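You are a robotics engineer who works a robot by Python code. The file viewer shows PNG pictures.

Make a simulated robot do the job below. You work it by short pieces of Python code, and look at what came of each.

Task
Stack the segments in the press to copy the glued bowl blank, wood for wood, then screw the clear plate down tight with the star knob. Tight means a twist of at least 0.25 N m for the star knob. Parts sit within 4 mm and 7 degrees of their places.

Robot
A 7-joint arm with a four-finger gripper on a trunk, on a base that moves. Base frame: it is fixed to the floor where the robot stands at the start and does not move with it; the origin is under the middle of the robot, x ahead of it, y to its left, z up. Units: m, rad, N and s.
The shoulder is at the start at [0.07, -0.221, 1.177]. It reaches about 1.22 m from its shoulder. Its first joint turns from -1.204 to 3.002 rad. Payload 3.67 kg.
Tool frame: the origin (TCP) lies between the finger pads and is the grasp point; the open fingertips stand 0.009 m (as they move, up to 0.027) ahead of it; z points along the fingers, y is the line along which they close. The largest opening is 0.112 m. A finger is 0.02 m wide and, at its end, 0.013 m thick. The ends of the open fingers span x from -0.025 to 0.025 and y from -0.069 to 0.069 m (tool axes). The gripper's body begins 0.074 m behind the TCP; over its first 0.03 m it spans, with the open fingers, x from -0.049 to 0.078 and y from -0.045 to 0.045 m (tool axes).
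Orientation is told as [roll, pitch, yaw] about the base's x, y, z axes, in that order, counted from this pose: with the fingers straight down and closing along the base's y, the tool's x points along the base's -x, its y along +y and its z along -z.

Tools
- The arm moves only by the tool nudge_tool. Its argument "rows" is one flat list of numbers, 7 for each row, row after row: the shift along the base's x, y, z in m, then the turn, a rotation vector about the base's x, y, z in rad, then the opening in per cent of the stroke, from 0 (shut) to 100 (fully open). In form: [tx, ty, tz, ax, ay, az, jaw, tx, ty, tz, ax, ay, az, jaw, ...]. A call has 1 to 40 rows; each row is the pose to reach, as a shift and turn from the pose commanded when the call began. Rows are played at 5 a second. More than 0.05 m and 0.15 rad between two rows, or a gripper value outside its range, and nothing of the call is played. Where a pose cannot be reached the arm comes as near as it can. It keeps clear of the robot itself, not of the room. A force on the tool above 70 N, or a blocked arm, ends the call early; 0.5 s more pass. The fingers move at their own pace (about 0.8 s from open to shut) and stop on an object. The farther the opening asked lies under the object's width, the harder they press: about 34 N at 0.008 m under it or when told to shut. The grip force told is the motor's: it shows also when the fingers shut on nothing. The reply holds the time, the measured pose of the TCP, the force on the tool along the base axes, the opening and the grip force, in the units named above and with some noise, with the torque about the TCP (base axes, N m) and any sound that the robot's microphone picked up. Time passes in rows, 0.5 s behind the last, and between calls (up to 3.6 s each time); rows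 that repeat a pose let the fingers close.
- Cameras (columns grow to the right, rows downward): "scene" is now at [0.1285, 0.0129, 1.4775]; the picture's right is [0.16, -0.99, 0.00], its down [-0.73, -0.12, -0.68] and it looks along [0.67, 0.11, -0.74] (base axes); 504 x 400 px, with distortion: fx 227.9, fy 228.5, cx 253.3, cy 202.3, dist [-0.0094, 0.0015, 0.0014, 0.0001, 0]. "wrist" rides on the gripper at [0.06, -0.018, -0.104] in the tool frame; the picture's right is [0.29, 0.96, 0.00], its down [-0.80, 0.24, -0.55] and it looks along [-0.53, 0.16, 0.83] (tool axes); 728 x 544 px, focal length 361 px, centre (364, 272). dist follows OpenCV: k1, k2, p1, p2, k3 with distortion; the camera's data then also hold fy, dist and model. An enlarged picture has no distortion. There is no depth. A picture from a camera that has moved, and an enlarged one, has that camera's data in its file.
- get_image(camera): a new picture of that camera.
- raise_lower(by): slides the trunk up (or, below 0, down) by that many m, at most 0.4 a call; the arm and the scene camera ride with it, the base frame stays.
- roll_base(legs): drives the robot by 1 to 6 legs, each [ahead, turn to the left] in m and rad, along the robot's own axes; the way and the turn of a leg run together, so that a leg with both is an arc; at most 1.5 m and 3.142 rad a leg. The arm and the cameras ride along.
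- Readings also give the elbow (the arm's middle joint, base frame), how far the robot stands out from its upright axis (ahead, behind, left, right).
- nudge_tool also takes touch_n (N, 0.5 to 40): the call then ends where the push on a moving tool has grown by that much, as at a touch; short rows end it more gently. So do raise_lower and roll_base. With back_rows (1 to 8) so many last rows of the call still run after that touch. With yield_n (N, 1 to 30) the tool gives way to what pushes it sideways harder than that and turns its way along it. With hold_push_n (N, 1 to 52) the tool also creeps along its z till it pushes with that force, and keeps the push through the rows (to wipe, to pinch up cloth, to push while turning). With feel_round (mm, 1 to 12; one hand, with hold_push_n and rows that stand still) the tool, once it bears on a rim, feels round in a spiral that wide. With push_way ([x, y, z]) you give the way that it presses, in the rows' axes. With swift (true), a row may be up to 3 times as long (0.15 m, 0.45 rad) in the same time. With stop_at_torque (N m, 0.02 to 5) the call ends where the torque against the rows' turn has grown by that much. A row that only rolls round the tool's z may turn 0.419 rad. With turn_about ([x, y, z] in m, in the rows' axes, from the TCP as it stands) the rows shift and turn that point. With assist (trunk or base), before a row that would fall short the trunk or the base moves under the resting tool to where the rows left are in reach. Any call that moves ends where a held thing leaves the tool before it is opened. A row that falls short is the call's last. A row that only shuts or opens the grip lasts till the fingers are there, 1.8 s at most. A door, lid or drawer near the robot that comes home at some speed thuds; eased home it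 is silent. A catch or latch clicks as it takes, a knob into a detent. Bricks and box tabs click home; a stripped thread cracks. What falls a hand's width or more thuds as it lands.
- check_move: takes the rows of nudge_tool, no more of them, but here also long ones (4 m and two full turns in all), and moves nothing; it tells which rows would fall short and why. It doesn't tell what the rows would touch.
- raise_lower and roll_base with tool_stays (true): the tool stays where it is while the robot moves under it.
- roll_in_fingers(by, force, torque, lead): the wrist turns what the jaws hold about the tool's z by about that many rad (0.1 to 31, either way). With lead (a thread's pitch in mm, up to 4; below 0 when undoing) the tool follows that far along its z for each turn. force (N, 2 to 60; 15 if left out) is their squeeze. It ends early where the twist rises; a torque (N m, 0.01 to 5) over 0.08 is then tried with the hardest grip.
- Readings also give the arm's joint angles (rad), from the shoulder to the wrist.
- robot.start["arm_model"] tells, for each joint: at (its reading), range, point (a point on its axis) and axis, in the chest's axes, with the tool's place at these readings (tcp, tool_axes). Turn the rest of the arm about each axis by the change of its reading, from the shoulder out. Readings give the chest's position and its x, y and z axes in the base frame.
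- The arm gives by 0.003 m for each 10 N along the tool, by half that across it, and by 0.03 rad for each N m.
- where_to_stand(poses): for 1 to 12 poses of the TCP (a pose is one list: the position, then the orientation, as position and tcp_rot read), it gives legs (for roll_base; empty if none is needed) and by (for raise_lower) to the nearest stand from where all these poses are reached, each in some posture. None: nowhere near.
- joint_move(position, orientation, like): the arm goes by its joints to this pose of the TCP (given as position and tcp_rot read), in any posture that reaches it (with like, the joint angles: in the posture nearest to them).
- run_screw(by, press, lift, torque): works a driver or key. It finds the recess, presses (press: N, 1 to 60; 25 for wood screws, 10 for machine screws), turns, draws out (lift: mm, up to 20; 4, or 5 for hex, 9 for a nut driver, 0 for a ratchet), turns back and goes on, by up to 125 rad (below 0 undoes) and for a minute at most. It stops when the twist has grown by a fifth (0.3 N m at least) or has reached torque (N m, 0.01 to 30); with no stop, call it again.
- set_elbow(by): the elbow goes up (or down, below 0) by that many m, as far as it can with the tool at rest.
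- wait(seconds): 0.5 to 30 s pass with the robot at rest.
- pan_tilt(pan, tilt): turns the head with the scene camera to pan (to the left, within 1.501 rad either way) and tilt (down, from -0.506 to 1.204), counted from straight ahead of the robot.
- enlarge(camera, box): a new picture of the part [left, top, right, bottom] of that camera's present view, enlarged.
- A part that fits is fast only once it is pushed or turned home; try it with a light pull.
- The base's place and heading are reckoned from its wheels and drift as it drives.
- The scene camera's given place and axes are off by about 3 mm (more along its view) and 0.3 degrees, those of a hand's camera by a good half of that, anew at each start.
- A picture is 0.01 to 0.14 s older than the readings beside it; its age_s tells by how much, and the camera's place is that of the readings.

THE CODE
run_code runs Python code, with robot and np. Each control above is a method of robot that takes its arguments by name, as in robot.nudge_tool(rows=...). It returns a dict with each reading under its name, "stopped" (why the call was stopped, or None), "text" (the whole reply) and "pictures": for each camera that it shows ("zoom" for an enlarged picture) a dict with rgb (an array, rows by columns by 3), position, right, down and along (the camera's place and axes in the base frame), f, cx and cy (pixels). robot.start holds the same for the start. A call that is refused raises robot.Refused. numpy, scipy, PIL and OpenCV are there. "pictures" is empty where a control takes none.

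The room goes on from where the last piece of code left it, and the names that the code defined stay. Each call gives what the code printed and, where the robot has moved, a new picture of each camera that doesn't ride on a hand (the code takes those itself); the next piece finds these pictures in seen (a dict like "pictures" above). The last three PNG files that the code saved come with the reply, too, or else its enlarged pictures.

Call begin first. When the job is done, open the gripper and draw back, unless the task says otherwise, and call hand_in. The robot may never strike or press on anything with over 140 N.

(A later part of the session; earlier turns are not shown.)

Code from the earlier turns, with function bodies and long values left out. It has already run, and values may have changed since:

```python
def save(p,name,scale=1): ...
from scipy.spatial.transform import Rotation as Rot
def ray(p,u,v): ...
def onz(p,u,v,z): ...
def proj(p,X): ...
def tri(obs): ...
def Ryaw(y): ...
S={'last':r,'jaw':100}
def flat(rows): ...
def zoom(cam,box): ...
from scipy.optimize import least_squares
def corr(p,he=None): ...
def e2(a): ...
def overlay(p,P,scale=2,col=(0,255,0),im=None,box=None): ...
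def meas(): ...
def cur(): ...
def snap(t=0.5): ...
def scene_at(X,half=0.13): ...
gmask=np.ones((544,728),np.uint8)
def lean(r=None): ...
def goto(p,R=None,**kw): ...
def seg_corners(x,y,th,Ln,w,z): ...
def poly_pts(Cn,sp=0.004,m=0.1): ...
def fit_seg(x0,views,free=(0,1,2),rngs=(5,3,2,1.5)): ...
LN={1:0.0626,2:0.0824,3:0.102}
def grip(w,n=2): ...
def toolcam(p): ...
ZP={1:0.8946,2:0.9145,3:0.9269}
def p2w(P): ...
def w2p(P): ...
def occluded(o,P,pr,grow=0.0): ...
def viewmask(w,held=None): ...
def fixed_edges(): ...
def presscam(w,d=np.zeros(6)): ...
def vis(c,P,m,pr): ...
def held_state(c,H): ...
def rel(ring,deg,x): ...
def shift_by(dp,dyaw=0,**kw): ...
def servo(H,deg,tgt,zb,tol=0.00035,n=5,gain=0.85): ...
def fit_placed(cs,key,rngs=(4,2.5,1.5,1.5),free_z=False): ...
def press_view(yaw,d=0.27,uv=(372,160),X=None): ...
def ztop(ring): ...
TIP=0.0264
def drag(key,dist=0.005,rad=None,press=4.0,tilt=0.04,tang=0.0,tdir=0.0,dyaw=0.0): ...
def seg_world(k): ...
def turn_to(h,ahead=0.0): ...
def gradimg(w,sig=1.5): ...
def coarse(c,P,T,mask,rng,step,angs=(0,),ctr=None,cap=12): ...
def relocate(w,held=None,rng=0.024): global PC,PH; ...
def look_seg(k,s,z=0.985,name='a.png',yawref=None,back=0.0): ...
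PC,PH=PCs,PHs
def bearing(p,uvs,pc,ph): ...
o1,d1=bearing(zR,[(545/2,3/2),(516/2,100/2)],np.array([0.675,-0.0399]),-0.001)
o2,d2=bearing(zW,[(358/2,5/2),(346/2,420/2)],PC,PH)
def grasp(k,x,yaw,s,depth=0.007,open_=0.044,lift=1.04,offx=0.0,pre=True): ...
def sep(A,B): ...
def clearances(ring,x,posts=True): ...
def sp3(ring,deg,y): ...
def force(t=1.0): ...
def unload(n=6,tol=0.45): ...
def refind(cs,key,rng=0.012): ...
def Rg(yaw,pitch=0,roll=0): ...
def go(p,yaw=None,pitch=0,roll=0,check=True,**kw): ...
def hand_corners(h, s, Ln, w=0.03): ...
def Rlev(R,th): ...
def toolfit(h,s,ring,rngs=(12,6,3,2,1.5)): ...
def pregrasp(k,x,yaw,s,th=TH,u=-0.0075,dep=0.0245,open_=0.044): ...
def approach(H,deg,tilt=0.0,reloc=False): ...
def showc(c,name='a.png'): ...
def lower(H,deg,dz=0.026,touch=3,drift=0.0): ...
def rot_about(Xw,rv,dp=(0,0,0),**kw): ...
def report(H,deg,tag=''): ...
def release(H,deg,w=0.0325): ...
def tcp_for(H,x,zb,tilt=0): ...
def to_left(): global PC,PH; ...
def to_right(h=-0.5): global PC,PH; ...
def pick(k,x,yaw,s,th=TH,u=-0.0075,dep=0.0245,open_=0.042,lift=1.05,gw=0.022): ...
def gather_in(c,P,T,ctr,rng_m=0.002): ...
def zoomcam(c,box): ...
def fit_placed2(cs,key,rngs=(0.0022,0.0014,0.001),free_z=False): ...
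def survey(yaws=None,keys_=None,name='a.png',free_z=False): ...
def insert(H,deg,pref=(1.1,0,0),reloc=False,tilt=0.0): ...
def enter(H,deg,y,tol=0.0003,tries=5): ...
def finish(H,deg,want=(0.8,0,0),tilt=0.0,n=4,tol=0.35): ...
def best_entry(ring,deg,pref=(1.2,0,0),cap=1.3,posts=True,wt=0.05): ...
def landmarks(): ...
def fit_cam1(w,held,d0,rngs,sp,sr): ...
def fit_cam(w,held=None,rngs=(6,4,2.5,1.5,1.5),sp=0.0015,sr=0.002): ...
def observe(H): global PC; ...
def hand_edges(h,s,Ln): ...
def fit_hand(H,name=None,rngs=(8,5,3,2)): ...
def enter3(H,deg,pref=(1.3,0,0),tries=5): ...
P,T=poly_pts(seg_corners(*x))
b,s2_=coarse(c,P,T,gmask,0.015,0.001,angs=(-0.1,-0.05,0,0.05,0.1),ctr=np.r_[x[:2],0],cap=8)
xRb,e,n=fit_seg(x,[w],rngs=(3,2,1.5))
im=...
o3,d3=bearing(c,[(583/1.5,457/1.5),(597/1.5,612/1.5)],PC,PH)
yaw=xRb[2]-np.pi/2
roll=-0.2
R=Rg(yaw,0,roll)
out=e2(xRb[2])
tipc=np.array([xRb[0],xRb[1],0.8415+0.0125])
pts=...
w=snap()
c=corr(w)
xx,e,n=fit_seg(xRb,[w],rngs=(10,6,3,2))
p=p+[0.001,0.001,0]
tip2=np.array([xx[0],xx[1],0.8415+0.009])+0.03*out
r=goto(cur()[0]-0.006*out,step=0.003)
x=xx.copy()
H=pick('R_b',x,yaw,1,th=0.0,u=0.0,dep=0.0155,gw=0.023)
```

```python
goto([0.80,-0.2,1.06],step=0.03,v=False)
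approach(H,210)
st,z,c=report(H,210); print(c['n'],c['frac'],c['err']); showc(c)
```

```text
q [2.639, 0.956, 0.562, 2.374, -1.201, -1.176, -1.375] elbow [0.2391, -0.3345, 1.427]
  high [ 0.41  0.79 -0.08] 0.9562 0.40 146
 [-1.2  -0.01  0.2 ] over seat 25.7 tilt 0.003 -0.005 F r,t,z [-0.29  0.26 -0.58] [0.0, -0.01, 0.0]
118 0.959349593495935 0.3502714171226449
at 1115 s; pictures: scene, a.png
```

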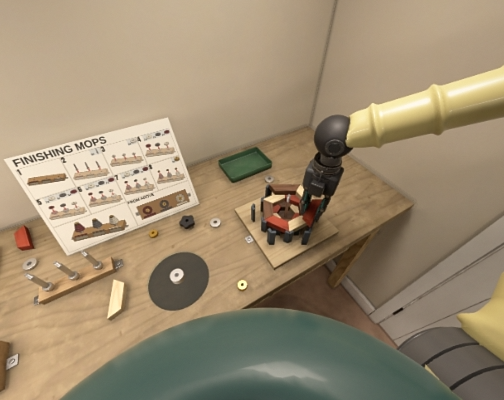

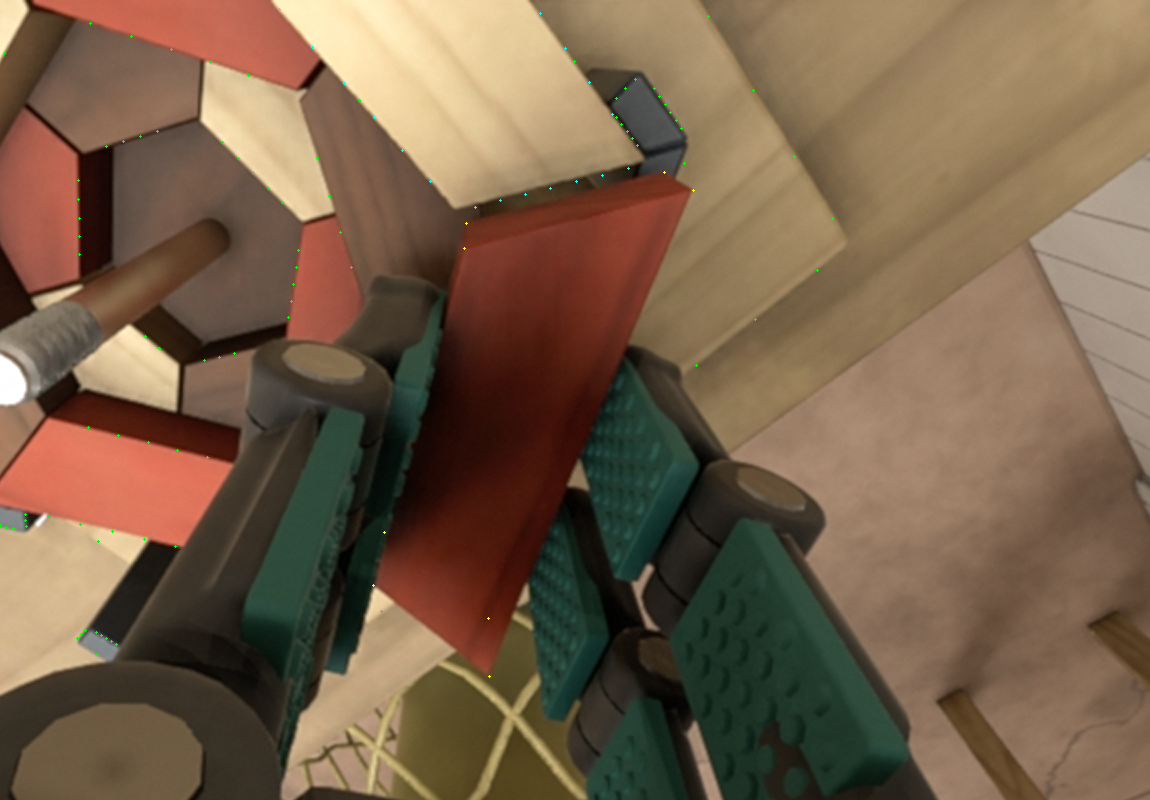

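```python
c=enter3(H,210,pref=(1.2,-0.2,0))
finish(H,210,(0.9,0.1,0),n=3); release(H,210); cs=survey([2.0,0.5],name='c.png',free_z=True)
```

```text
entry d,t,ang [-1.54 -0.08 -0.04] clear [1000.     1.6]
  servo [-1.2  -0.03  0.18] zb 0.9417 err 0.36 n 119 F [0.06, -0.04, -0.44]
  servo [-1.09 -0.48  0.2 ] zb 0.9375 err 0.37 n 113 F [0.18, -0.46, 0.02]
  servo [-1.35 -0.02  0.19] zb 0.9371 err 0.36 n 113 F [0.19, 0.1, -0.12]
 between [-1.63 -0.26  0.18] over seat 12.7 tilt 0.002 -0.005 F r,t,z [ 0.18 -0.09 -0.35] [-0.02, 0.0, 0.01]
entry d,t,ang [ 1.22 -0.37 -0.18] clear [0.56 0.56]
  servo [-1.6  -0.24  0.17] zb 0.9287 err 0.40 n 107 F [0.07, -0.29, -0.81]
  servo [ 1.3  -0.75 -0.45] zb 0.9270 err 0.34 n 104 F [0.16, -0.25, -0.34]
  servo [ 1.81 -0.48 -0.44] zb 0.9279 err 0.32 n 104 F [-0.2, 0.15, -0.81]
  servo [ 1.44 -0.07  0.06] zb 0.9275 err 0.32 n 102 F [-0.07, 0.07, -0.56]
  servo [ 1.46 -0.08  0.05] zb 0.9275 err 0.33 n 102 F [0.64, 0.18, -0.09]
  servo [ 0.63  0.18 -0.32] zb 0.9278 err 0.43 n 101 F [-0.2, 0.16, -0.51]
  servo [ 0.6   0.11 -0.31] zb 0.9277 err 0.45 n 102 F [0.01, 0.03, -0.67]
 entry [ 1.22 -0.19 -0.45] over seat 7.6 tilt 0.005 -0.004 F r,t,z [-0.08  0.   -0.4 ] [0.01, -0.01, 0.0]
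t 1133.1 p [ 0.5998 -0.0636  0.9473] rot [-0.003 -0.005  2.084] F [-0.4, 0.1, 1.2] T [0.02, 0.01, -0.01] w 0.0299 g 26.4 stop: stopped in row 14: the force on the tool changed by as much as was asked; the commanded pose now lies on the row's line, as far along as the tool got
 down [ 1.35 -0.1  -0.43] over seat -1.1 tilt 0.004 -0.002 F r,t,z [-0.26 -0.11  0.8 ] [0.0, 0.0, -0.01]
 seat [ 1.33 -0.07 -0.41] over seat -1.0 tilt 0.004 -0.002 F r,t,z [-0.3   0.04  0.86] [-0.01, -0.01, 0.0]
 adj [1.08 0.18 0.03] over seat -1.1 tilt 0.004 -0.003 F r,t,z [ 0.02 -0.4   0.83] [-0.01, 0.0, -0.02]
before release [1.07 0.25 0.05] over seat -1.1 tilt 0.004 -0.003 F r,t,z [ 0.12 -0.2   0.75] [0.0, 0.02, 0.03]
open 0.0326 0.0 [-0.02, -0.09, 0.08]
view err 0.18 n 191 [ 1.  -0.1  0.5 -1.   0.3  2.1]
view err 0.20 n 197 [-0.3 -1.   0.5 -1.1 -0.1 -0.5]
(3, 270) M_d d,t,ang [ 0.7   0.23 -0.03] z 0.9354 err 0.25 n 76
(3, 330) W_a d,t,ang [0.35 0.11 0.21] z 0.9349 err 0.44 n 75
(3, 210) R_b d,t,ang [ 0.35  0.47 -0.03] z 0.9352 err 0.27 n 77
at 1147 s; pictures: scene, a.png, c.png
```

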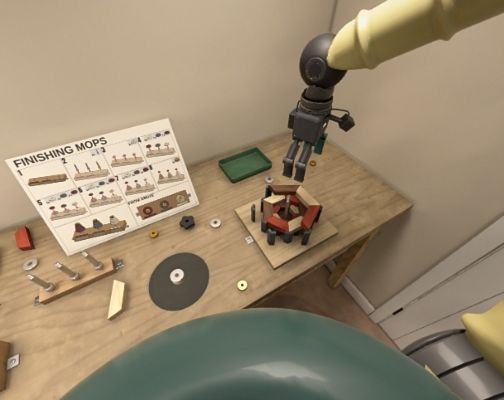

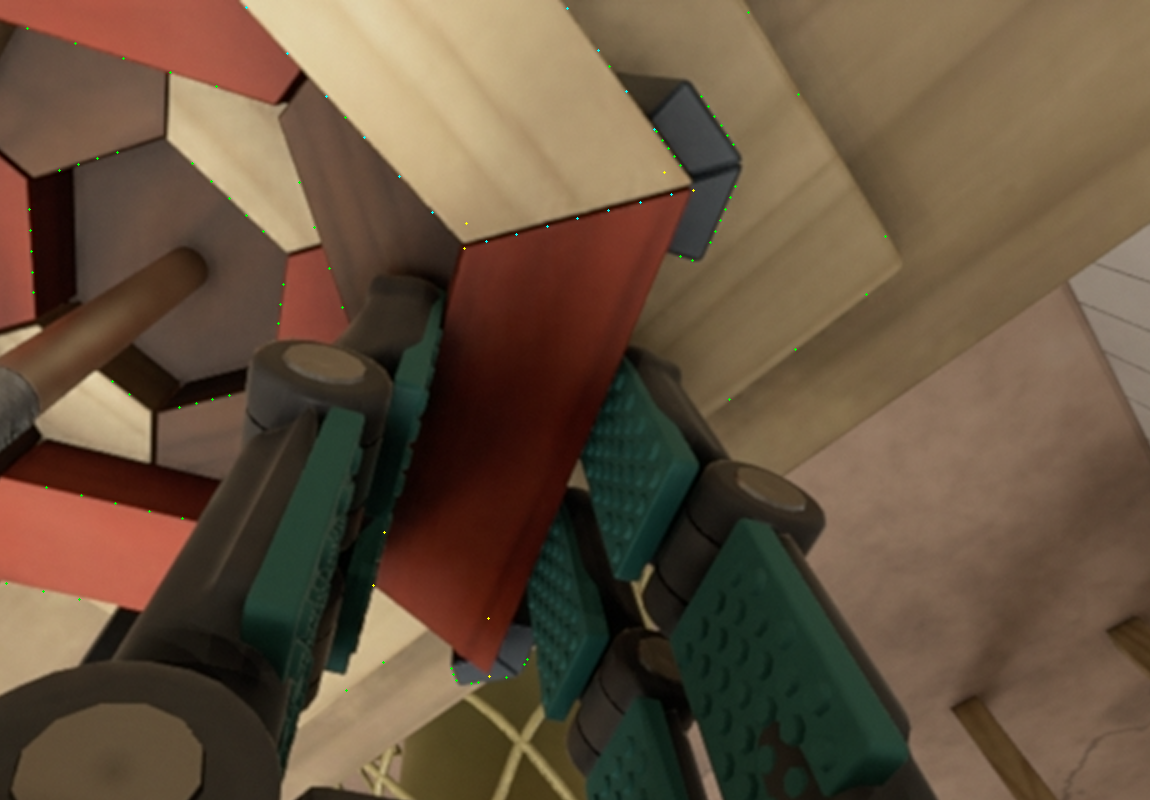

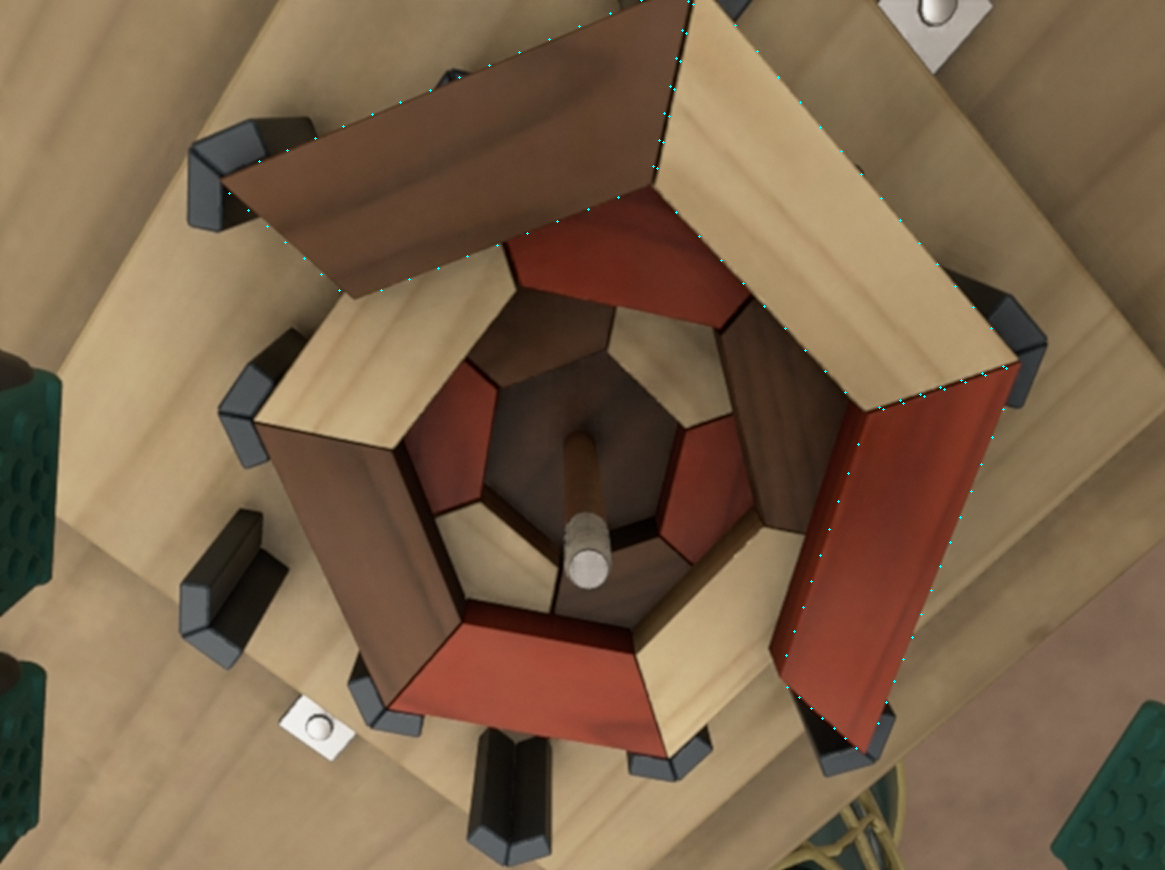

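```python
import inspect
turn_to(S['last']['robot x, y, heading'][2],-0.05)
PC=np.array([0.6637,-0.028]); 
to_left()
print(cur()[0],S['yaw'],seg_world('R_i'))
x=seg_world('R_i'); pc,Rc=cur()
for z in (1.05,0.87):
    R=Rg(0.22,0,0)
    print(robot.check_move(rows=flat([list(np.r_[x[:2],z]-pc)+list(Rot.from_matrix(R@Rc.T).as_rotvec())+[100]]))['text'])
save(scene_at([0.85,0.65,0.86],0.3),'a.png')
```

```text
base [0.1617, 0.3656, -0.33] None elbow [0.2236, -0.1955, 1.5695] lean 0.0007
base [0.1611, 0.3658, 0.225] None elbow [0.5455, -0.0059, 1.5836] lean 0.0003
[0.7777 0.3152 1.0906] 0.852 [ 1.0125  0.7382 -1.3458  0.102   0.03    0.863 ]
every row is in reach
every row is in reach
at 1153 s; pictures: scene, a.png
```

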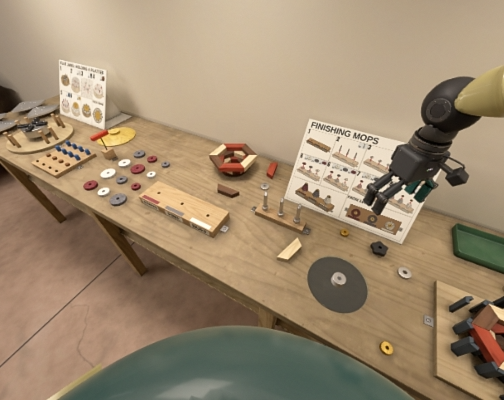

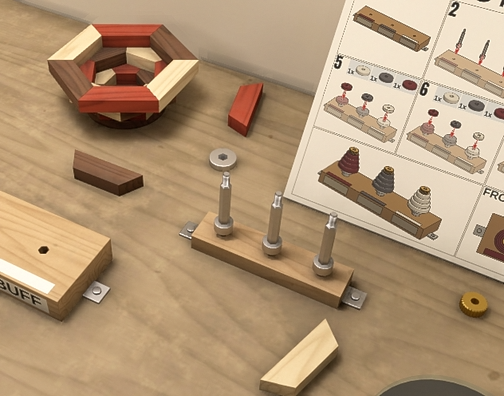

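```python
go([0.80,0.72,1.09],0.4,v=False,step=0.03); print(S['last']['elbow'],S['last']['joint angles'])
k='R_i'
x,yaw,w=look_seg(k,-1,z=1.01,yawref=0.3)
print(yaw)
```

```text
[0.5928, 0.3514, 1.5366] [2.436, -0.175, 0.709, 1.513, -0.386, -1.011, 0.696]
R_i [ 1.0081  0.743  -1.3408] shift [-4.5  4.8  0.3] score 8.0/5.2 err 0.18 37 L,w [0.1017 0.0292] 
 q [2.042, -0.246, 0.548, 0.881, -0.407, -1.208, 0.621] elbow [0.696, 0.4047, 1.3714] lean 0.0002
0.22999693003274158
at 1161 s; pictures: scene, a.png
```

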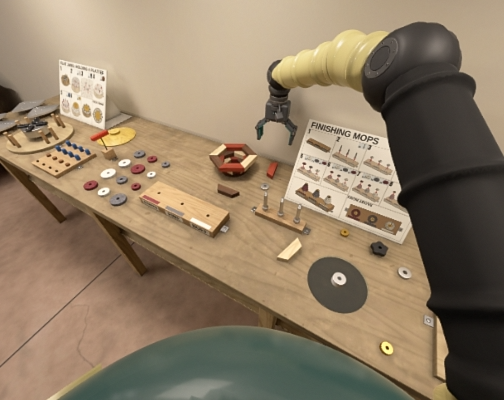

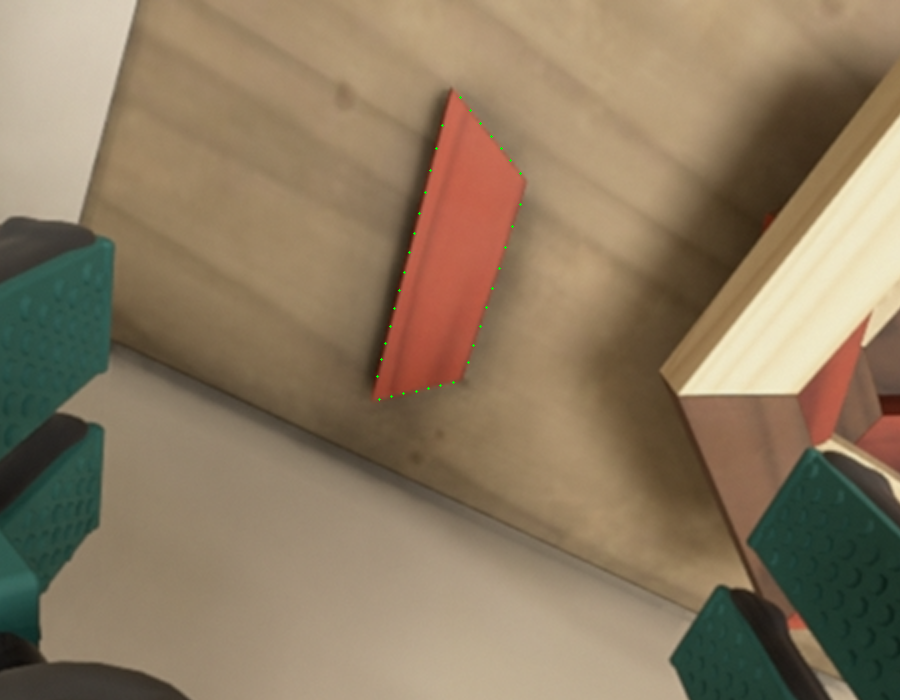

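```python
c=corr(w)
for nm,uv,z in [('blank corner',((680+300)/2,395/2),0.918),('blank edge far',((900+300)/2,130/2),0.918),('blank edge2',((770+300)/2,585/2),0.918),('sheet foot',((135+300)/2,5/2),0.85),('wall foot',((400+300)/2,480/2),0.843)]:
    X=onz(c,uv,z); X=np.ravel(X); print(nm,X,'in tool axes',Ryaw(yaw).T@(X-np.r_[x[:2],0.87]))
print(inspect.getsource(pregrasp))
save(w,'a.png',1.3)
```

```text
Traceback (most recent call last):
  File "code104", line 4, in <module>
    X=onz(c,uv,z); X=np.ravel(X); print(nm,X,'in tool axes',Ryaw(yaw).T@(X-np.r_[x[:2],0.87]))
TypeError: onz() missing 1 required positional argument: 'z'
at 1161 s; pictures: none, as the robot has not moved
```

```python
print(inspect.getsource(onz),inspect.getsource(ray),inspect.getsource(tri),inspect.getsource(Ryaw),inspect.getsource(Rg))
for nm,uv,z in [('blank corner',((680+300)/2,395/2),0.918),('blank edge far',((900+300)/2,130/2),0.918),('blank edge2',((770+300)/2,585/2),0.918),('sheet foot',((135+300)/2,5/2),0.85),('wall foot',((400+300)/2,480/2),0.843)]:
    X=onz(c,uv[0],uv[1],z); X=np.ravel(X); print(nm,X,'in tool axes',Ryaw(yaw).T@(X-np.r_[x[:2],0.87]))
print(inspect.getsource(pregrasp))
save(w,'a.png',1.3)
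```

```text
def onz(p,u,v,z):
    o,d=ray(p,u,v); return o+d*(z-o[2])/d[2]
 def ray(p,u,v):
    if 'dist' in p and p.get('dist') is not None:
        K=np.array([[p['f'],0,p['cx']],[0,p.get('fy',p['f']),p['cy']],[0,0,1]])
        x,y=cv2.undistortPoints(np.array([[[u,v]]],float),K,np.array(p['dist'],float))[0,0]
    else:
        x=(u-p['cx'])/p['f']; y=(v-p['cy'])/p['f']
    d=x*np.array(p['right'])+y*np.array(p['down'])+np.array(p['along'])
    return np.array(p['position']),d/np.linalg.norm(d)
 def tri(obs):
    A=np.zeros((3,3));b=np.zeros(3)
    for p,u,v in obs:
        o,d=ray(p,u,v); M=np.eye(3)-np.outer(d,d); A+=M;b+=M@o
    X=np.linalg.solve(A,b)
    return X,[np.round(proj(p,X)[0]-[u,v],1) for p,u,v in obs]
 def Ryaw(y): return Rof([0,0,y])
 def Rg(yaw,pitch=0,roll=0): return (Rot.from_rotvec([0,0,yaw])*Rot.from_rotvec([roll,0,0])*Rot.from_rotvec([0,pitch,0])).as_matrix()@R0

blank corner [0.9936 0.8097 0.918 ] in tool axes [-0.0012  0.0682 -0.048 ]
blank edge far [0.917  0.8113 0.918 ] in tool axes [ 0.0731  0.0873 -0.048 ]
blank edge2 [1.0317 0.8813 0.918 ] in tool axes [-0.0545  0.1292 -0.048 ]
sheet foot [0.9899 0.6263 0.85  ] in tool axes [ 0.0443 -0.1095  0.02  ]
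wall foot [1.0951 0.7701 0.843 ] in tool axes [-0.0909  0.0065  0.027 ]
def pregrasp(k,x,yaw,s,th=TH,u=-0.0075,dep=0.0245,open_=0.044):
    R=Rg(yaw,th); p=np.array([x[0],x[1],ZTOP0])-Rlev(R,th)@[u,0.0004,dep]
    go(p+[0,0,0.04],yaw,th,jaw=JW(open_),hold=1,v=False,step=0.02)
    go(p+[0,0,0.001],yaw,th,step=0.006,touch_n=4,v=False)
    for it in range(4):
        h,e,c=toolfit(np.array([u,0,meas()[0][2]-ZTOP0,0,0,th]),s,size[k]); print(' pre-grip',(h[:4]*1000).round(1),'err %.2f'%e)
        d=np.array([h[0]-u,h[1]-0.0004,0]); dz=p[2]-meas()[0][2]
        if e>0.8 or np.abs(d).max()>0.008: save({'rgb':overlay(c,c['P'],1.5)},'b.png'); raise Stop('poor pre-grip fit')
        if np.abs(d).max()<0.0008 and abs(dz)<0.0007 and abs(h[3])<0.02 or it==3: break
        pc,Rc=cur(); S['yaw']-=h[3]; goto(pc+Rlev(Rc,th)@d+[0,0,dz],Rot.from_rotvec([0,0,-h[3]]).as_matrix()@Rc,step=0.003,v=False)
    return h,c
at 1161 s; pictures: a.png
```

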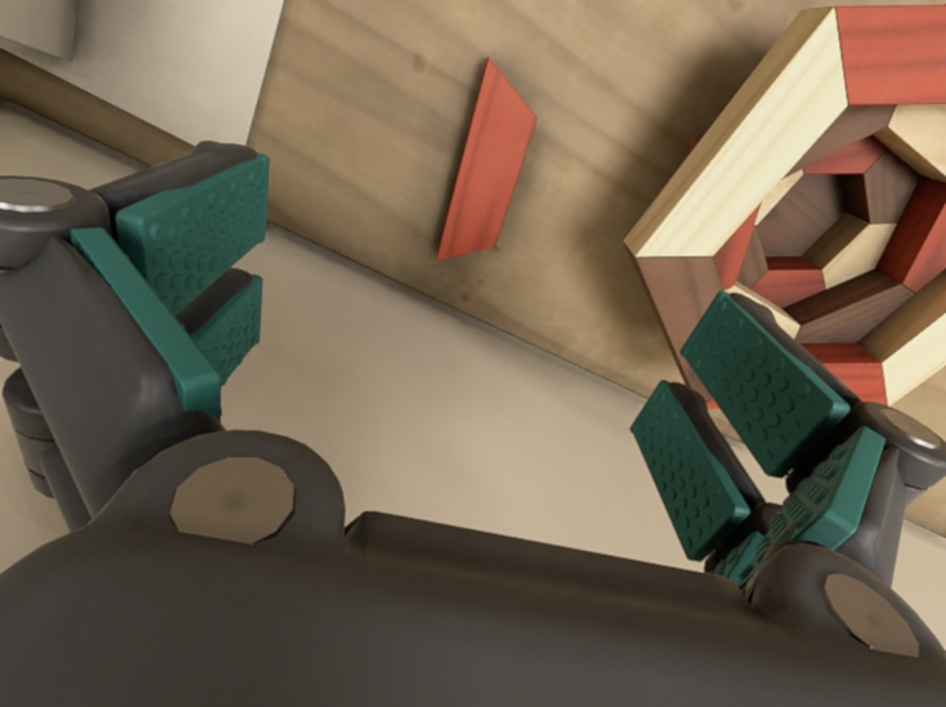

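```python
H=pick(k,x,yaw,-1,th=0.0,u=0.0,dep=0.0155,gw=0.023)
print(H, S['last']['elbow'],lean())
save(snap(),'a.png')
```

```text
pre-grip [ 0.1 -0.2 16.2  2.1] err 0.23
 pre-grip [-0.4  0.2 15.7  1. ] err 0.17
w 0.0303 g 26.7 [0.5, -1.7, -0.3]
in hand [-1.15  0.48 14.89  0.03 -1.02] err 0.35 n 41
{'h': array([-0.0011,  0.0005,  0.0149,  0.    , -0.001 ,  0.    ]), 's': -1, 'ring': 3, 'name': 'R_i'} [0.6865, 0.403, 1.3848] 0.00044721359549995795
at 1173 s; pictures: scene, b.png, a.png
```

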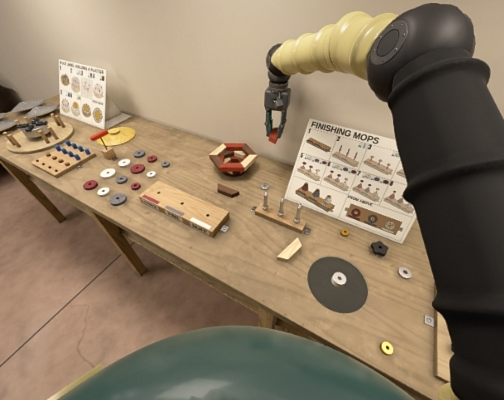

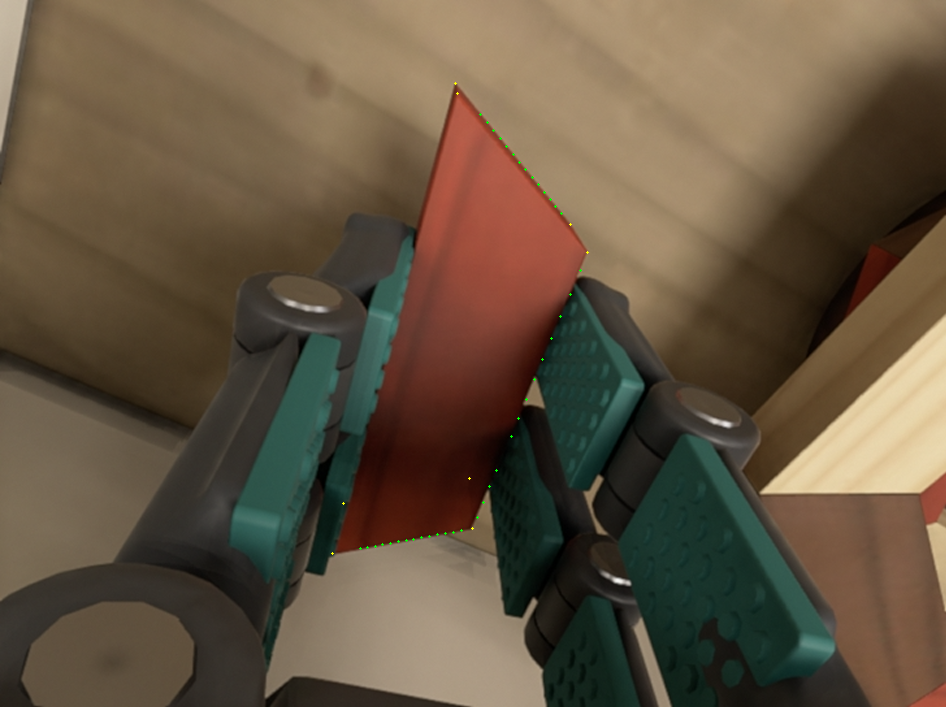

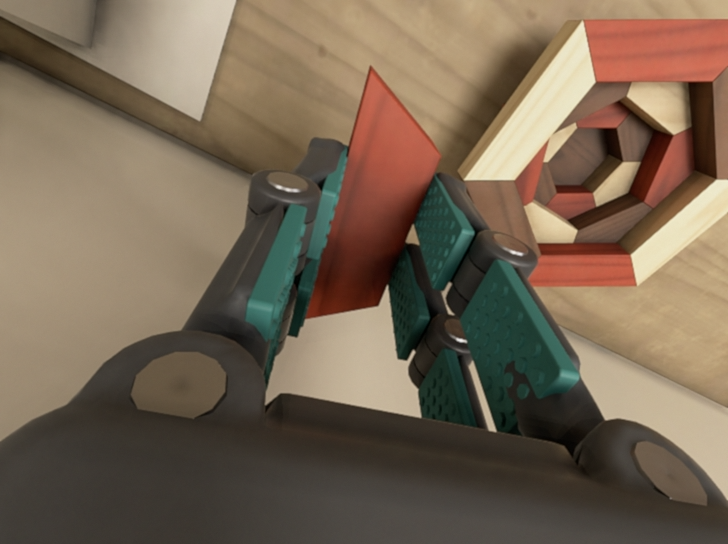

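```python
deg=30
to_right(); approach(H,deg,reloc=True); c=enter3(H,deg,pref=(1.2,0,0))
```

```text
base [0.1627, 0.3629, -0.522] None elbow [0.3788, 0.059, 1.6078] lean 0.0002
q [2.215, 0.445, 0.956, 1.906, -1.073, -1.143, -1.452] elbow [0.3552, -0.2319, 1.4425]
press [ 0.6618 -0.0307] -0.0051 score 4.1/2.1 err 0.41 n 127
  high [-0.82 -0.61  0.36] 0.9569 0.34 107
entry d,t,ang [-1.5  0.   0. ] clear [1000.     1.8]
  servo [-0.6  -0.04 -0.16] zb 0.9413 err 0.40 n 106 F [0.25, -0.08, -0.24]
  servo [-1.33  0.43 -0.18] zb 0.9376 err 0.43 n 105 F [0.21, 0.06, -1.0]
t 1193.3 p [0.7293 0.0063 0.9637] rot [-0.002 -0.006  2.086] F [-0.7, -0.1, 0.4] T [0.07, 0.01, -0.03] w 0.0303 g 27.3 stop: stopped in row 9: the force on the tool changed by as much as was asked; the commanded pose now lies on the row's line, as far along as the tool got
 between [-1.41  1.64 -0.19] over seat 14.9 tilt -0.002 -0.000 F r,t,z [0.12 0.11 0.77] [0.12, 0.01, -0.03]
  servo [-1.15  1.27 -0.13] zb 0.9365 err 0.41 n 108 F [0.38, -0.03, -0.43]
  servo [-1.34  0.08 -0.13] zb 0.9372 err 0.42 n 105 F [0.25, 0.38, -0.03]
t 1198.4 p [0.7284 0.0061 0.9651] rot [-0.002 -0.006  2.086] F [1.3, 0.3, 1.0] T [0.04, -0.02, -0.03] w 0.0303 g 26.8 stop: stopped in row 10: the force on the tool changed by as much as was asked; the commanded pose now lies on the row's line, as far along as the tool got
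 between [-1.23  0.72 -0.17] over seat 15.0 tilt -0.001 -0.001 F r,t,z [ 0.01 -0.48  0.74] [0.06, 0.03, 0.02]
  servo [-0.97  0.11 -0.2 ] zb 0.9368 err 0.46 n 106 F [0.06, 0.04, -0.39]
  servo [-1.63 -0.14 -0.16] zb 0.9371 err 0.44 n 106 F [0.48, 0.38, -0.57]
t 1203.7 p [0.7279 0.0044 0.9645] rot [-0.002 -0.006  2.086] F [-0.5, 0.1, 2.0] T [0.07, 0.0, 0.01] w 0.0303 g 27.1 stop: stopped in row 9: the force on the tool changed by as much as was asked; the commanded pose now lies on the row's line, as far along as the tool got
 between [-2.22  0.31 -0.08] over seat 14.9 tilt -0.001 -0.000 F r,t,z [ 0.09 -0.28  0.77] [0.05, 0.01, 0.03]
  servo [-2.05 -0.13 -0.13] zb 0.9365 err 0.45 n 108 F [0.22, -0.07, -0.19]
  servo [-1.62  0.57 -0.18] zb 0.9372 err 0.43 n 106 F [-0.22, -0.03, -0.23]
  servo [-1.6   0.54 -0.16] zb 0.9371 err 0.45 n 106 F [0.0, -0.12, -0.66]
  servo [-1.82 -0.78 -0.18] zb 0.9379 err 0.46 n 106 F [0.29, -0.08, -0.87]
  servo [-1.34 -0.17 -0.19] zb 0.9364 err 0.44 n 107 F [-0.06, -0.13, -0.32]
t 1211.8 p [0.7286 0.0054 0.9649] rot [-0.002 -0.006  2.086] F [-0.1, -0.3, 0.9] T [0.1, 0.03, 0.0] w 0.0303 g 27.3 stop: stopped in row 9: the force on the tool changed by as much as was asked; the commanded pose now lies on the row's line, as far along as the tool got
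 between [-1.15 -0.67 -0.21] over seat 14.9 tilt -0.002 -0.001 F r,t,z [-0.26 -0.25  1.1 ] [0.04, 0.02, 0.0]
  servo [-1.14  0.17 -0.18] zb 0.9365 err 0.42 n 105 F [-0.02, -0.12, -0.29]
t 1215.6 p [0.7283 0.0052 0.9644] rot [-0.002 -0.006  2.086] F [-0.8, 1.0, 0.9] T [0.05, 0.02, 0.0] w 0.0303 g 27.2 stop: stopped in row 8: the force on the tool changed by as much as was asked; the commanded pose now lies on the row's line, as far along as the tool got
 between [-1.13 -0.42 -0.2 ] over seat 15.0 tilt -0.002 -0.002 F r,t,z [-0.01 -0.48  0.92] [0.02, 0.01, -0.04]
Traceback (most recent call last):
  File "code107", line 3, in <module>
    to_right(); approach(H,deg,reloc=True); c=enter3(H,deg,pref=(1.2,0,0))
                                              ~~~~~~^^^^^^^^^^^^^^^^^^^^^^
  File "code90", line 38, in enter3
    else: showc(c); raise Stop('blocked by neighbours')
                    ^^^^^^^^^^^^^^^^^^^^^^^^^^^^^^^^^^^
Stop: blocked by neighbours
at 1217 s; pictures: scene, a.png
```

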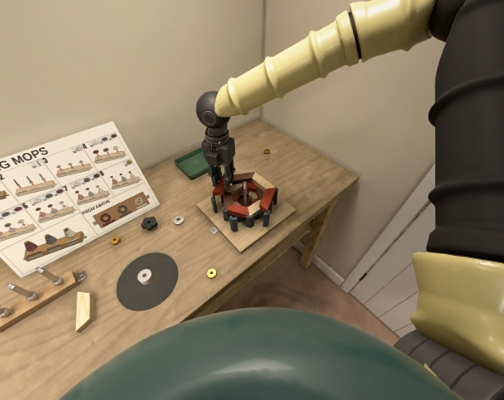

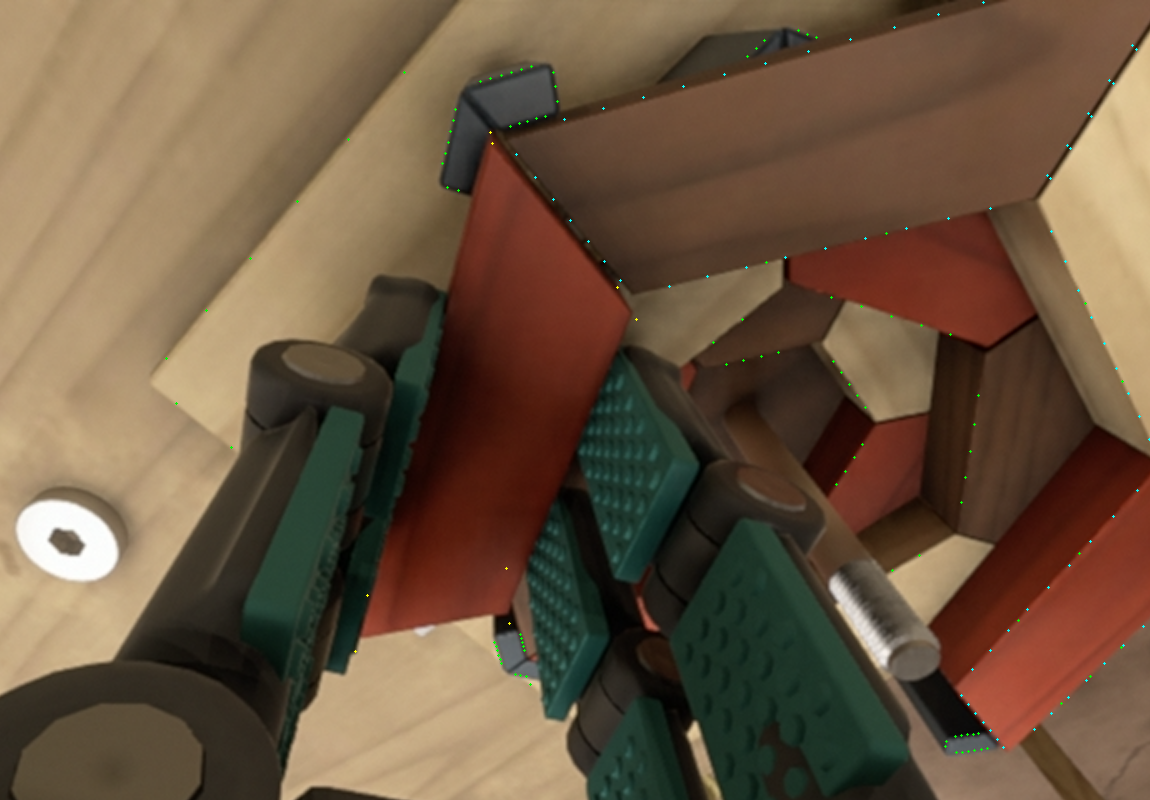

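```python
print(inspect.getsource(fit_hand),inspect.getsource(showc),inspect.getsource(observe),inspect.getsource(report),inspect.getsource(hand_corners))
print(H['h'],meas()[0],ZP,ztop(2),ztop(3))
H2=dict(H); H2['h']=H['h'].copy(); fit_hand(H2,'b.png')
```

```text
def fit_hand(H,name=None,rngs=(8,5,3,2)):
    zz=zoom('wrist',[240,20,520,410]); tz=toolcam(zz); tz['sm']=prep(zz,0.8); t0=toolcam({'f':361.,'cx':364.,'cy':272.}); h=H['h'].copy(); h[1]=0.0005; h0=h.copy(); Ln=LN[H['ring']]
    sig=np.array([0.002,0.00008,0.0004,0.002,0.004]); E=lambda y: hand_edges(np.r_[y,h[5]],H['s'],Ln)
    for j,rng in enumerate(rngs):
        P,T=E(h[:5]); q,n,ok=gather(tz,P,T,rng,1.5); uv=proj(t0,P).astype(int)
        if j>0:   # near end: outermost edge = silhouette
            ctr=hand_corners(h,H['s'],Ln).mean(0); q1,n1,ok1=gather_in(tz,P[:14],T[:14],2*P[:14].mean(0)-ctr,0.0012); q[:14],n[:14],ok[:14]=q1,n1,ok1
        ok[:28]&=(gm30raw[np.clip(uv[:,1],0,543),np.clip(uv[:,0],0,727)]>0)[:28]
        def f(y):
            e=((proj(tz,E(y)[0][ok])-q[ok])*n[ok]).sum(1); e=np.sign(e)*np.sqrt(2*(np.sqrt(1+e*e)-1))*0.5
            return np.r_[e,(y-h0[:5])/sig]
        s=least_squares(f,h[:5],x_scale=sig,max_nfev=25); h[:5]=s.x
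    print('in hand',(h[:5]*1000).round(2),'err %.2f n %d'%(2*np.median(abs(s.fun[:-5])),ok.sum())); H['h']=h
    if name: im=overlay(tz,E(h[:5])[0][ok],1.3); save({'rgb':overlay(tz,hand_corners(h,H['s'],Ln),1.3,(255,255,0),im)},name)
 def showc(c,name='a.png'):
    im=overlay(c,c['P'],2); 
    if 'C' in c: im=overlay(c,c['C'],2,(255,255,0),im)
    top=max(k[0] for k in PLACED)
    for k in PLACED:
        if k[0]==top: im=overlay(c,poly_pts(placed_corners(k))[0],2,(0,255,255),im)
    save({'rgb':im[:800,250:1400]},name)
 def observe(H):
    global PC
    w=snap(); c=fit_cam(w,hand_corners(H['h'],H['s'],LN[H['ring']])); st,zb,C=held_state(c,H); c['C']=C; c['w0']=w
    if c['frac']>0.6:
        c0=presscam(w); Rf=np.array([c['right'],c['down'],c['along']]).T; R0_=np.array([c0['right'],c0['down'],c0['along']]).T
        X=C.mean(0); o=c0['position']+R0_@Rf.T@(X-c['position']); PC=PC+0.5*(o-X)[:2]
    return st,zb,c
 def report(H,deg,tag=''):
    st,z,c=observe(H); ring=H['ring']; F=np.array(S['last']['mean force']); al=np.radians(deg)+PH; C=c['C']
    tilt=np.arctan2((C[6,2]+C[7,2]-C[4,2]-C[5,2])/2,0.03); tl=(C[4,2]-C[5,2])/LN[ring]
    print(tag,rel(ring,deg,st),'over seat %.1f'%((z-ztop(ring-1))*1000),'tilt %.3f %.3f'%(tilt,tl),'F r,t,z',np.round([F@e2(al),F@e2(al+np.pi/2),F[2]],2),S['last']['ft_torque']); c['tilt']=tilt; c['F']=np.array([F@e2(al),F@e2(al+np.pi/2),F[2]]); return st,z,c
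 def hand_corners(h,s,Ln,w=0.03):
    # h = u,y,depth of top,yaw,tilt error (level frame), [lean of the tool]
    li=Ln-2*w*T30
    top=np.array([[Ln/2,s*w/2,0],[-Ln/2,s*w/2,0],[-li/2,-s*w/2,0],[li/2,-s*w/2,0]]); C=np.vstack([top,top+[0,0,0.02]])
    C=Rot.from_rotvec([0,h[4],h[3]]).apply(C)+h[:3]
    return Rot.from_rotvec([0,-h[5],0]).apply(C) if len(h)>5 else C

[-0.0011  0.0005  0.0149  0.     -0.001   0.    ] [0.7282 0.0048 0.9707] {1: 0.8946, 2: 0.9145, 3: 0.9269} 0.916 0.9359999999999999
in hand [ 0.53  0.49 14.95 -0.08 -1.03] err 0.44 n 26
at 1217 s; pictures: b.png
```

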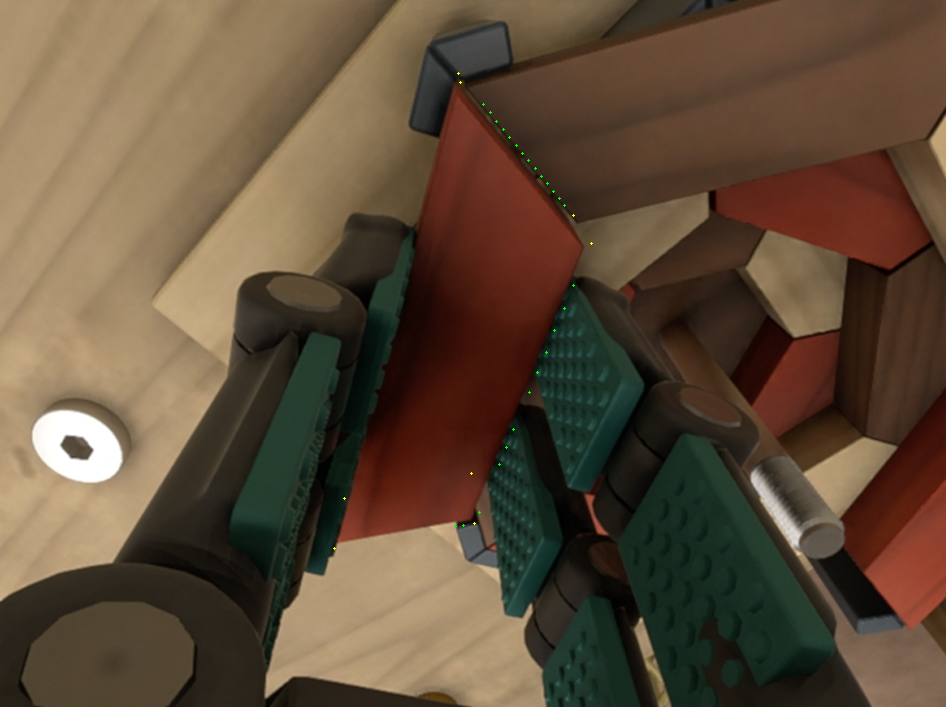

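```python
zz=zoom('wrist',[240,20,520,410]); tz=toolcam(zz); print(tz['f'],tz['cx'],tz['cy'])
def cornerfit(obs,h0,s,Ln,tz):
    def f(y):
        h=h0.copy(); h[[0,2,4]]=y[:3]; h[3]=y[3]; C=hand_corners(h,s,Ln); uv=proj(tz,C); r=[]
        for i,p in obs.items(): r+=list(uv[i]-np.array(p)/1.3)
        return np.r_[r,y[3]/0.003]
    s_=least_squares(f,[h0[0],h0[2],h0[4],0],x_scale=[1e-3,1e-3,1e-2,1e-2]); return s_.x*1000,s_.fun.round(1)
print(proj(tz,hand_corners(H['h'],-1,LN[3]))*1.3)
print('then',cornerfit({0:(456,85),3:(587,252),2:(472,528)},H['h'],-1,LN[3],tz))
print('now',cornerfit({0:(457,85),3:(582,245),2:(474,519)},H['h'],-1,LN[3],tz))
z2=zoom('wrist',[300,40,460,170]); save(z2,'a.png',1.3)
z3=zoom('wrist',[280,240,440,360]); save(z3,'b.png',1.3)
```

```text
503.5 341.7 351.5
[[456.4471  93.2437]
 [332.0602 553.3039]
 [471.9466 527.8374]
 [586.9328 252.233 ]
 [454.8832  82.9677]
 [342.7815 502.5792]
 [469.3311 478.2538]
 [569.4377 223.4143]]
then (array([-0.4116, 14.114 , -6.009 , -1.1187]), array([ 1.1,  2.7,  1.6, -2.2,  1. ,  0.1, -0.4]))
now (array([ -0.5753,  18.1281, -22.2991,  -0.9305]), array([-0.2,  1.5,  1.7, -1.7, -1.2,  0.1, -0.3]))
at 1217 s; pictures: a.png, b.png
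```

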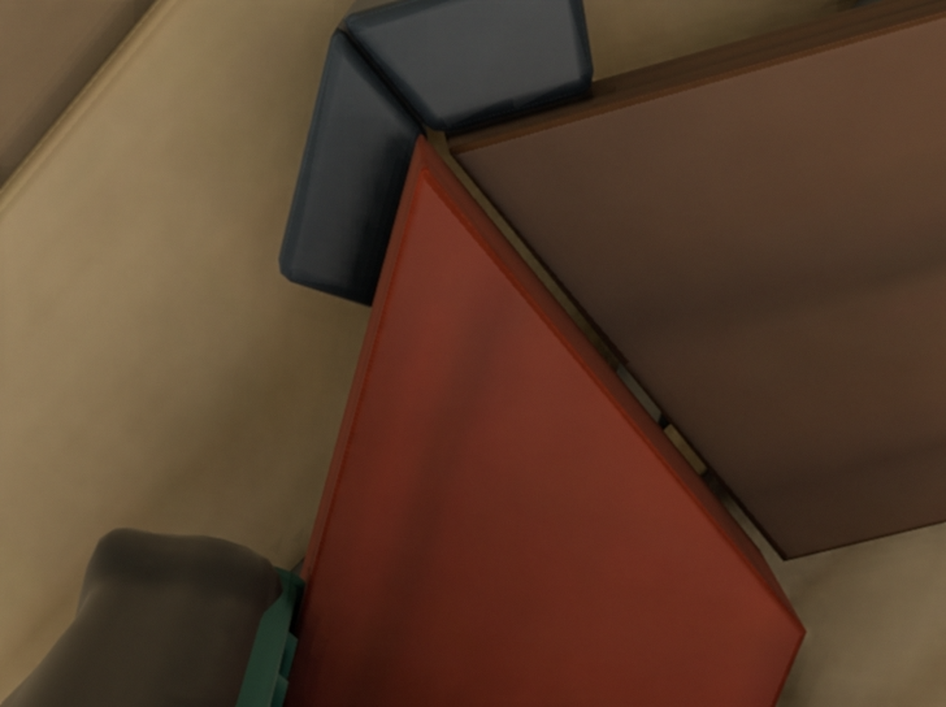

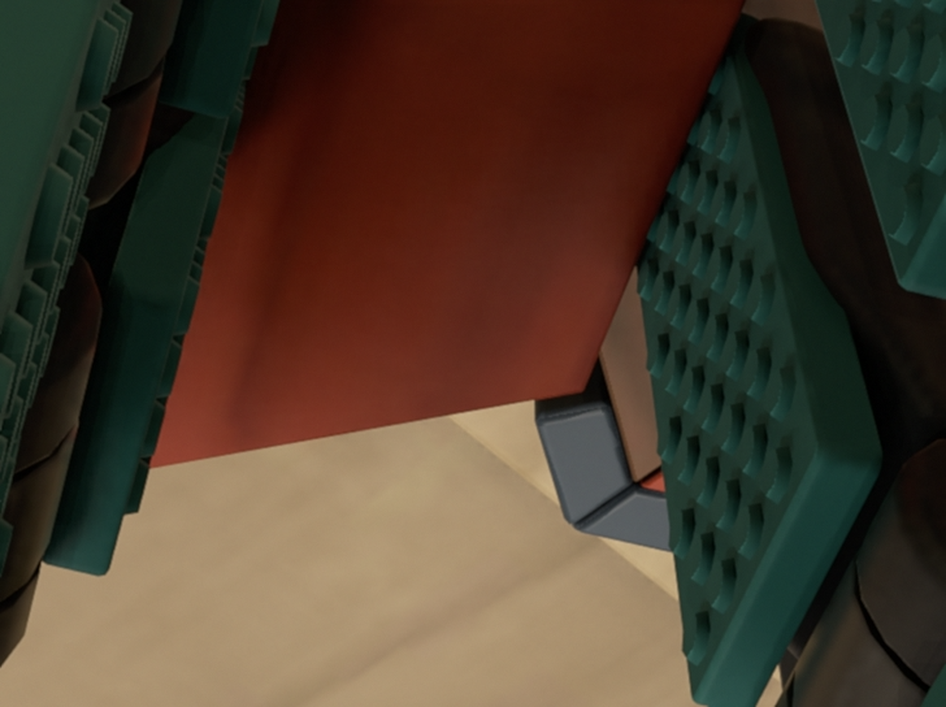

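```python
t2=toolcam(z2); t3=toolcam(z3)
def f(y):
    h=H['h'].copy(); h[:5]=y; C=hand_corners(h,-1,LN[3]); a=proj(t2,C)*1.3; b=proj(t3,C)*1.3
    d=b[1]-b[2]; d/=np.linalg.norm(d); e=np.array([152,467])-b[2]
    return np.r_[a[0]-[426,171],a[4]-[420,134],a[3]-[805,632],b[2]-[585,391],d[0]*e[1]-d[1]*e[0],(y[1]-0.0005)/0.0001*2,y[3]/0.002*2]
s_=least_squares(f,H['h'][:5],x_scale=[1e-3,1e-3,1e-3,1e-2,1e-2]); print(s_.x*1000,s_.fun.round(1))
H['h'][:5]=s_.x
st,z,c=report(H,deg,'now'); showc(c)
```

```text
[-1.2371  0.5553 18.2443  1.1731  4.8499] [-2.1 -3.3 -0.3  1.9  1.   2.8  0.2 -1.9  0.5  1.1  1.2]
now [-0.88 -0.73 -0.27] over seat 17.3 tilt -0.001 0.007 F r,t,z [-0.19 -0.12 -0.26] [-0.02, -0.02, 0.01]
at 1217 s; pictures: scene, a.png
```

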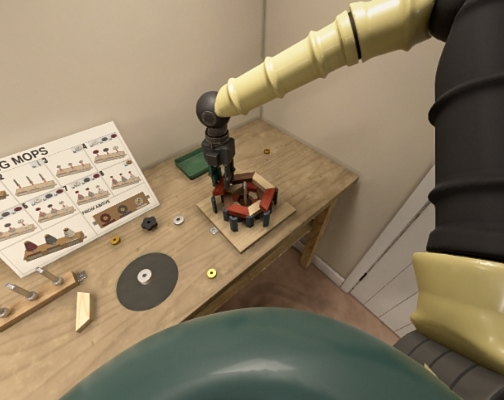

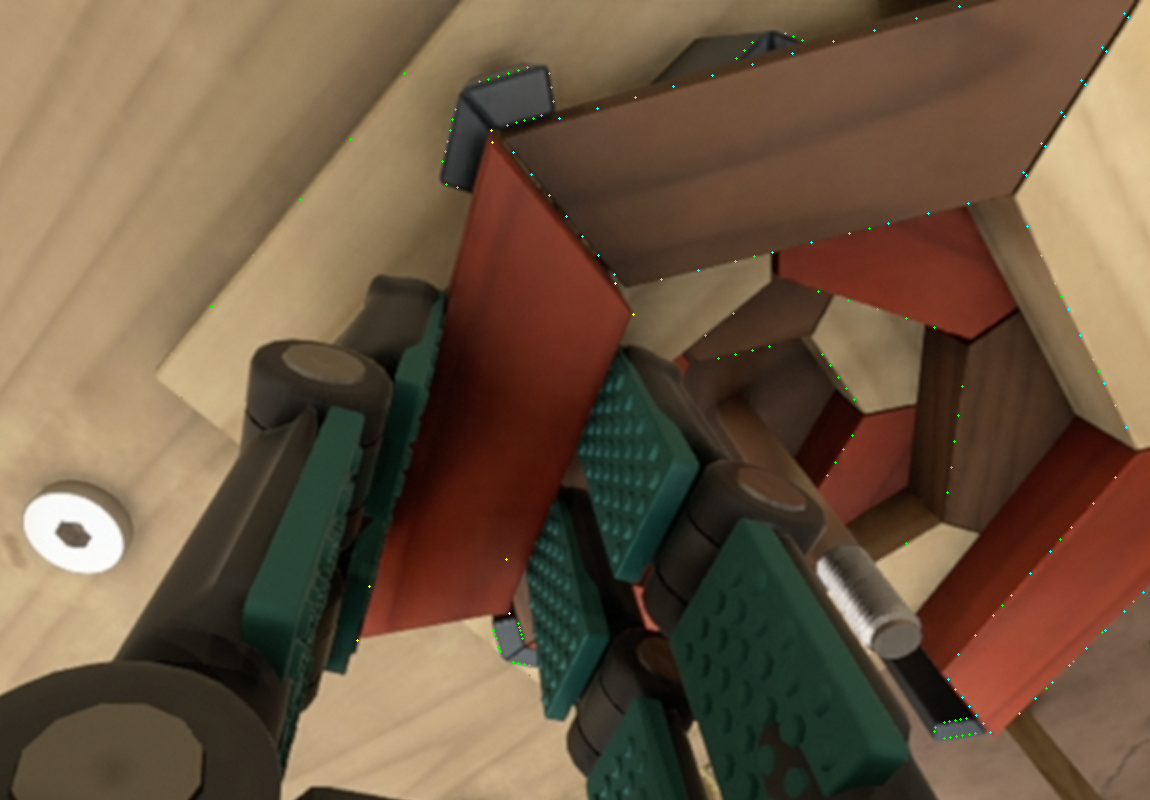

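```python
c=enter3(H,deg,pref=(1.2,0,0))
```

```text
entry d,t,ang [-1.5  0.   0. ] clear [1000.     1.8]
  servo [-0.92 -0.8  -0.26] zb 0.9332 err 0.41 n 111 F [0.16, -0.22, -0.51]
  servo [-1.59  0.57  0.27] zb 0.9378 err 0.40 n 110 F [0.04, 0.01, -0.51]
  servo [-1.34  0.24  0.3 ] zb 0.9363 err 0.40 n 108 F [-0.3, -0.34, -0.43]
 between [-1.48  0.42  0.3 ] over seat 12.3 tilt -0.001 0.006 F r,t,z [ 0.18  0.03 -0.42] [-0.01, 0.03, 0.01]
entry d,t,ang [1.44 0.3  0.22] clear [0.74 0.74]
  servo [-1.4   0.05  0.26] zb 0.9279 err 0.47 n 115 F [-0.02, 0.01, -0.66]
  servo [1.36 0.32 0.24] zb 0.9279 err 0.42 n 114 F [-0.04, 0.08, 0.06]
t 1225.9 p [0.7264 0.004  0.9632] rot [ 0.    -0.006  2.094] F [-1.0, -0.8, 0.2] T [-0.04, 0.01, 0.0] w 0.0303 g 26.9 stop: stopped in row 7: the force on the tool changed by as much as was asked; the commanded pose now lies on the row's line, as far along as the tool got
 entry [ 1.07 -0.28  0.22] over seat 9.7 tilt -0.000 0.007 F r,t,z [-0.1  -0.09 -0.17] [0.02, -0.01, 0.0]
  servo [ 1.25 -0.81  0.2 ] zb 0.9282 err 0.37 n 115 F [0.02, 0.37, -0.1]
  servo [1.62 0.36 0.24] zb 0.9278 err 0.43 n 115 F [-0.41, 0.15, -0.48]
 entry [1.28 0.5  0.24] over seat 7.3 tilt -0.001 0.007 F r,t,z [ 0.14 -0.12 -0.37] [-0.02, -0.02, 0.02]
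t 1234.1 p [0.7255 0.0057 0.9511] rot [ 0.    -0.006  2.094] F [0.9, -0.6, 1.1] T [0.05, 0.03, -0.02] w 0.0303 g 27.2 stop: stopped in row 13: the force on the tool changed by as much as was asked; the commanded pose now lies on the row's line, as far along as the tool got
 down [1.43 1.22 0.21] over seat -1.0 tilt -0.000 0.006 F r,t,z [0.46 0.13 0.38] [0.03, 0.04, -0.02]
at 1235 s; pictures: scene, a.png
```

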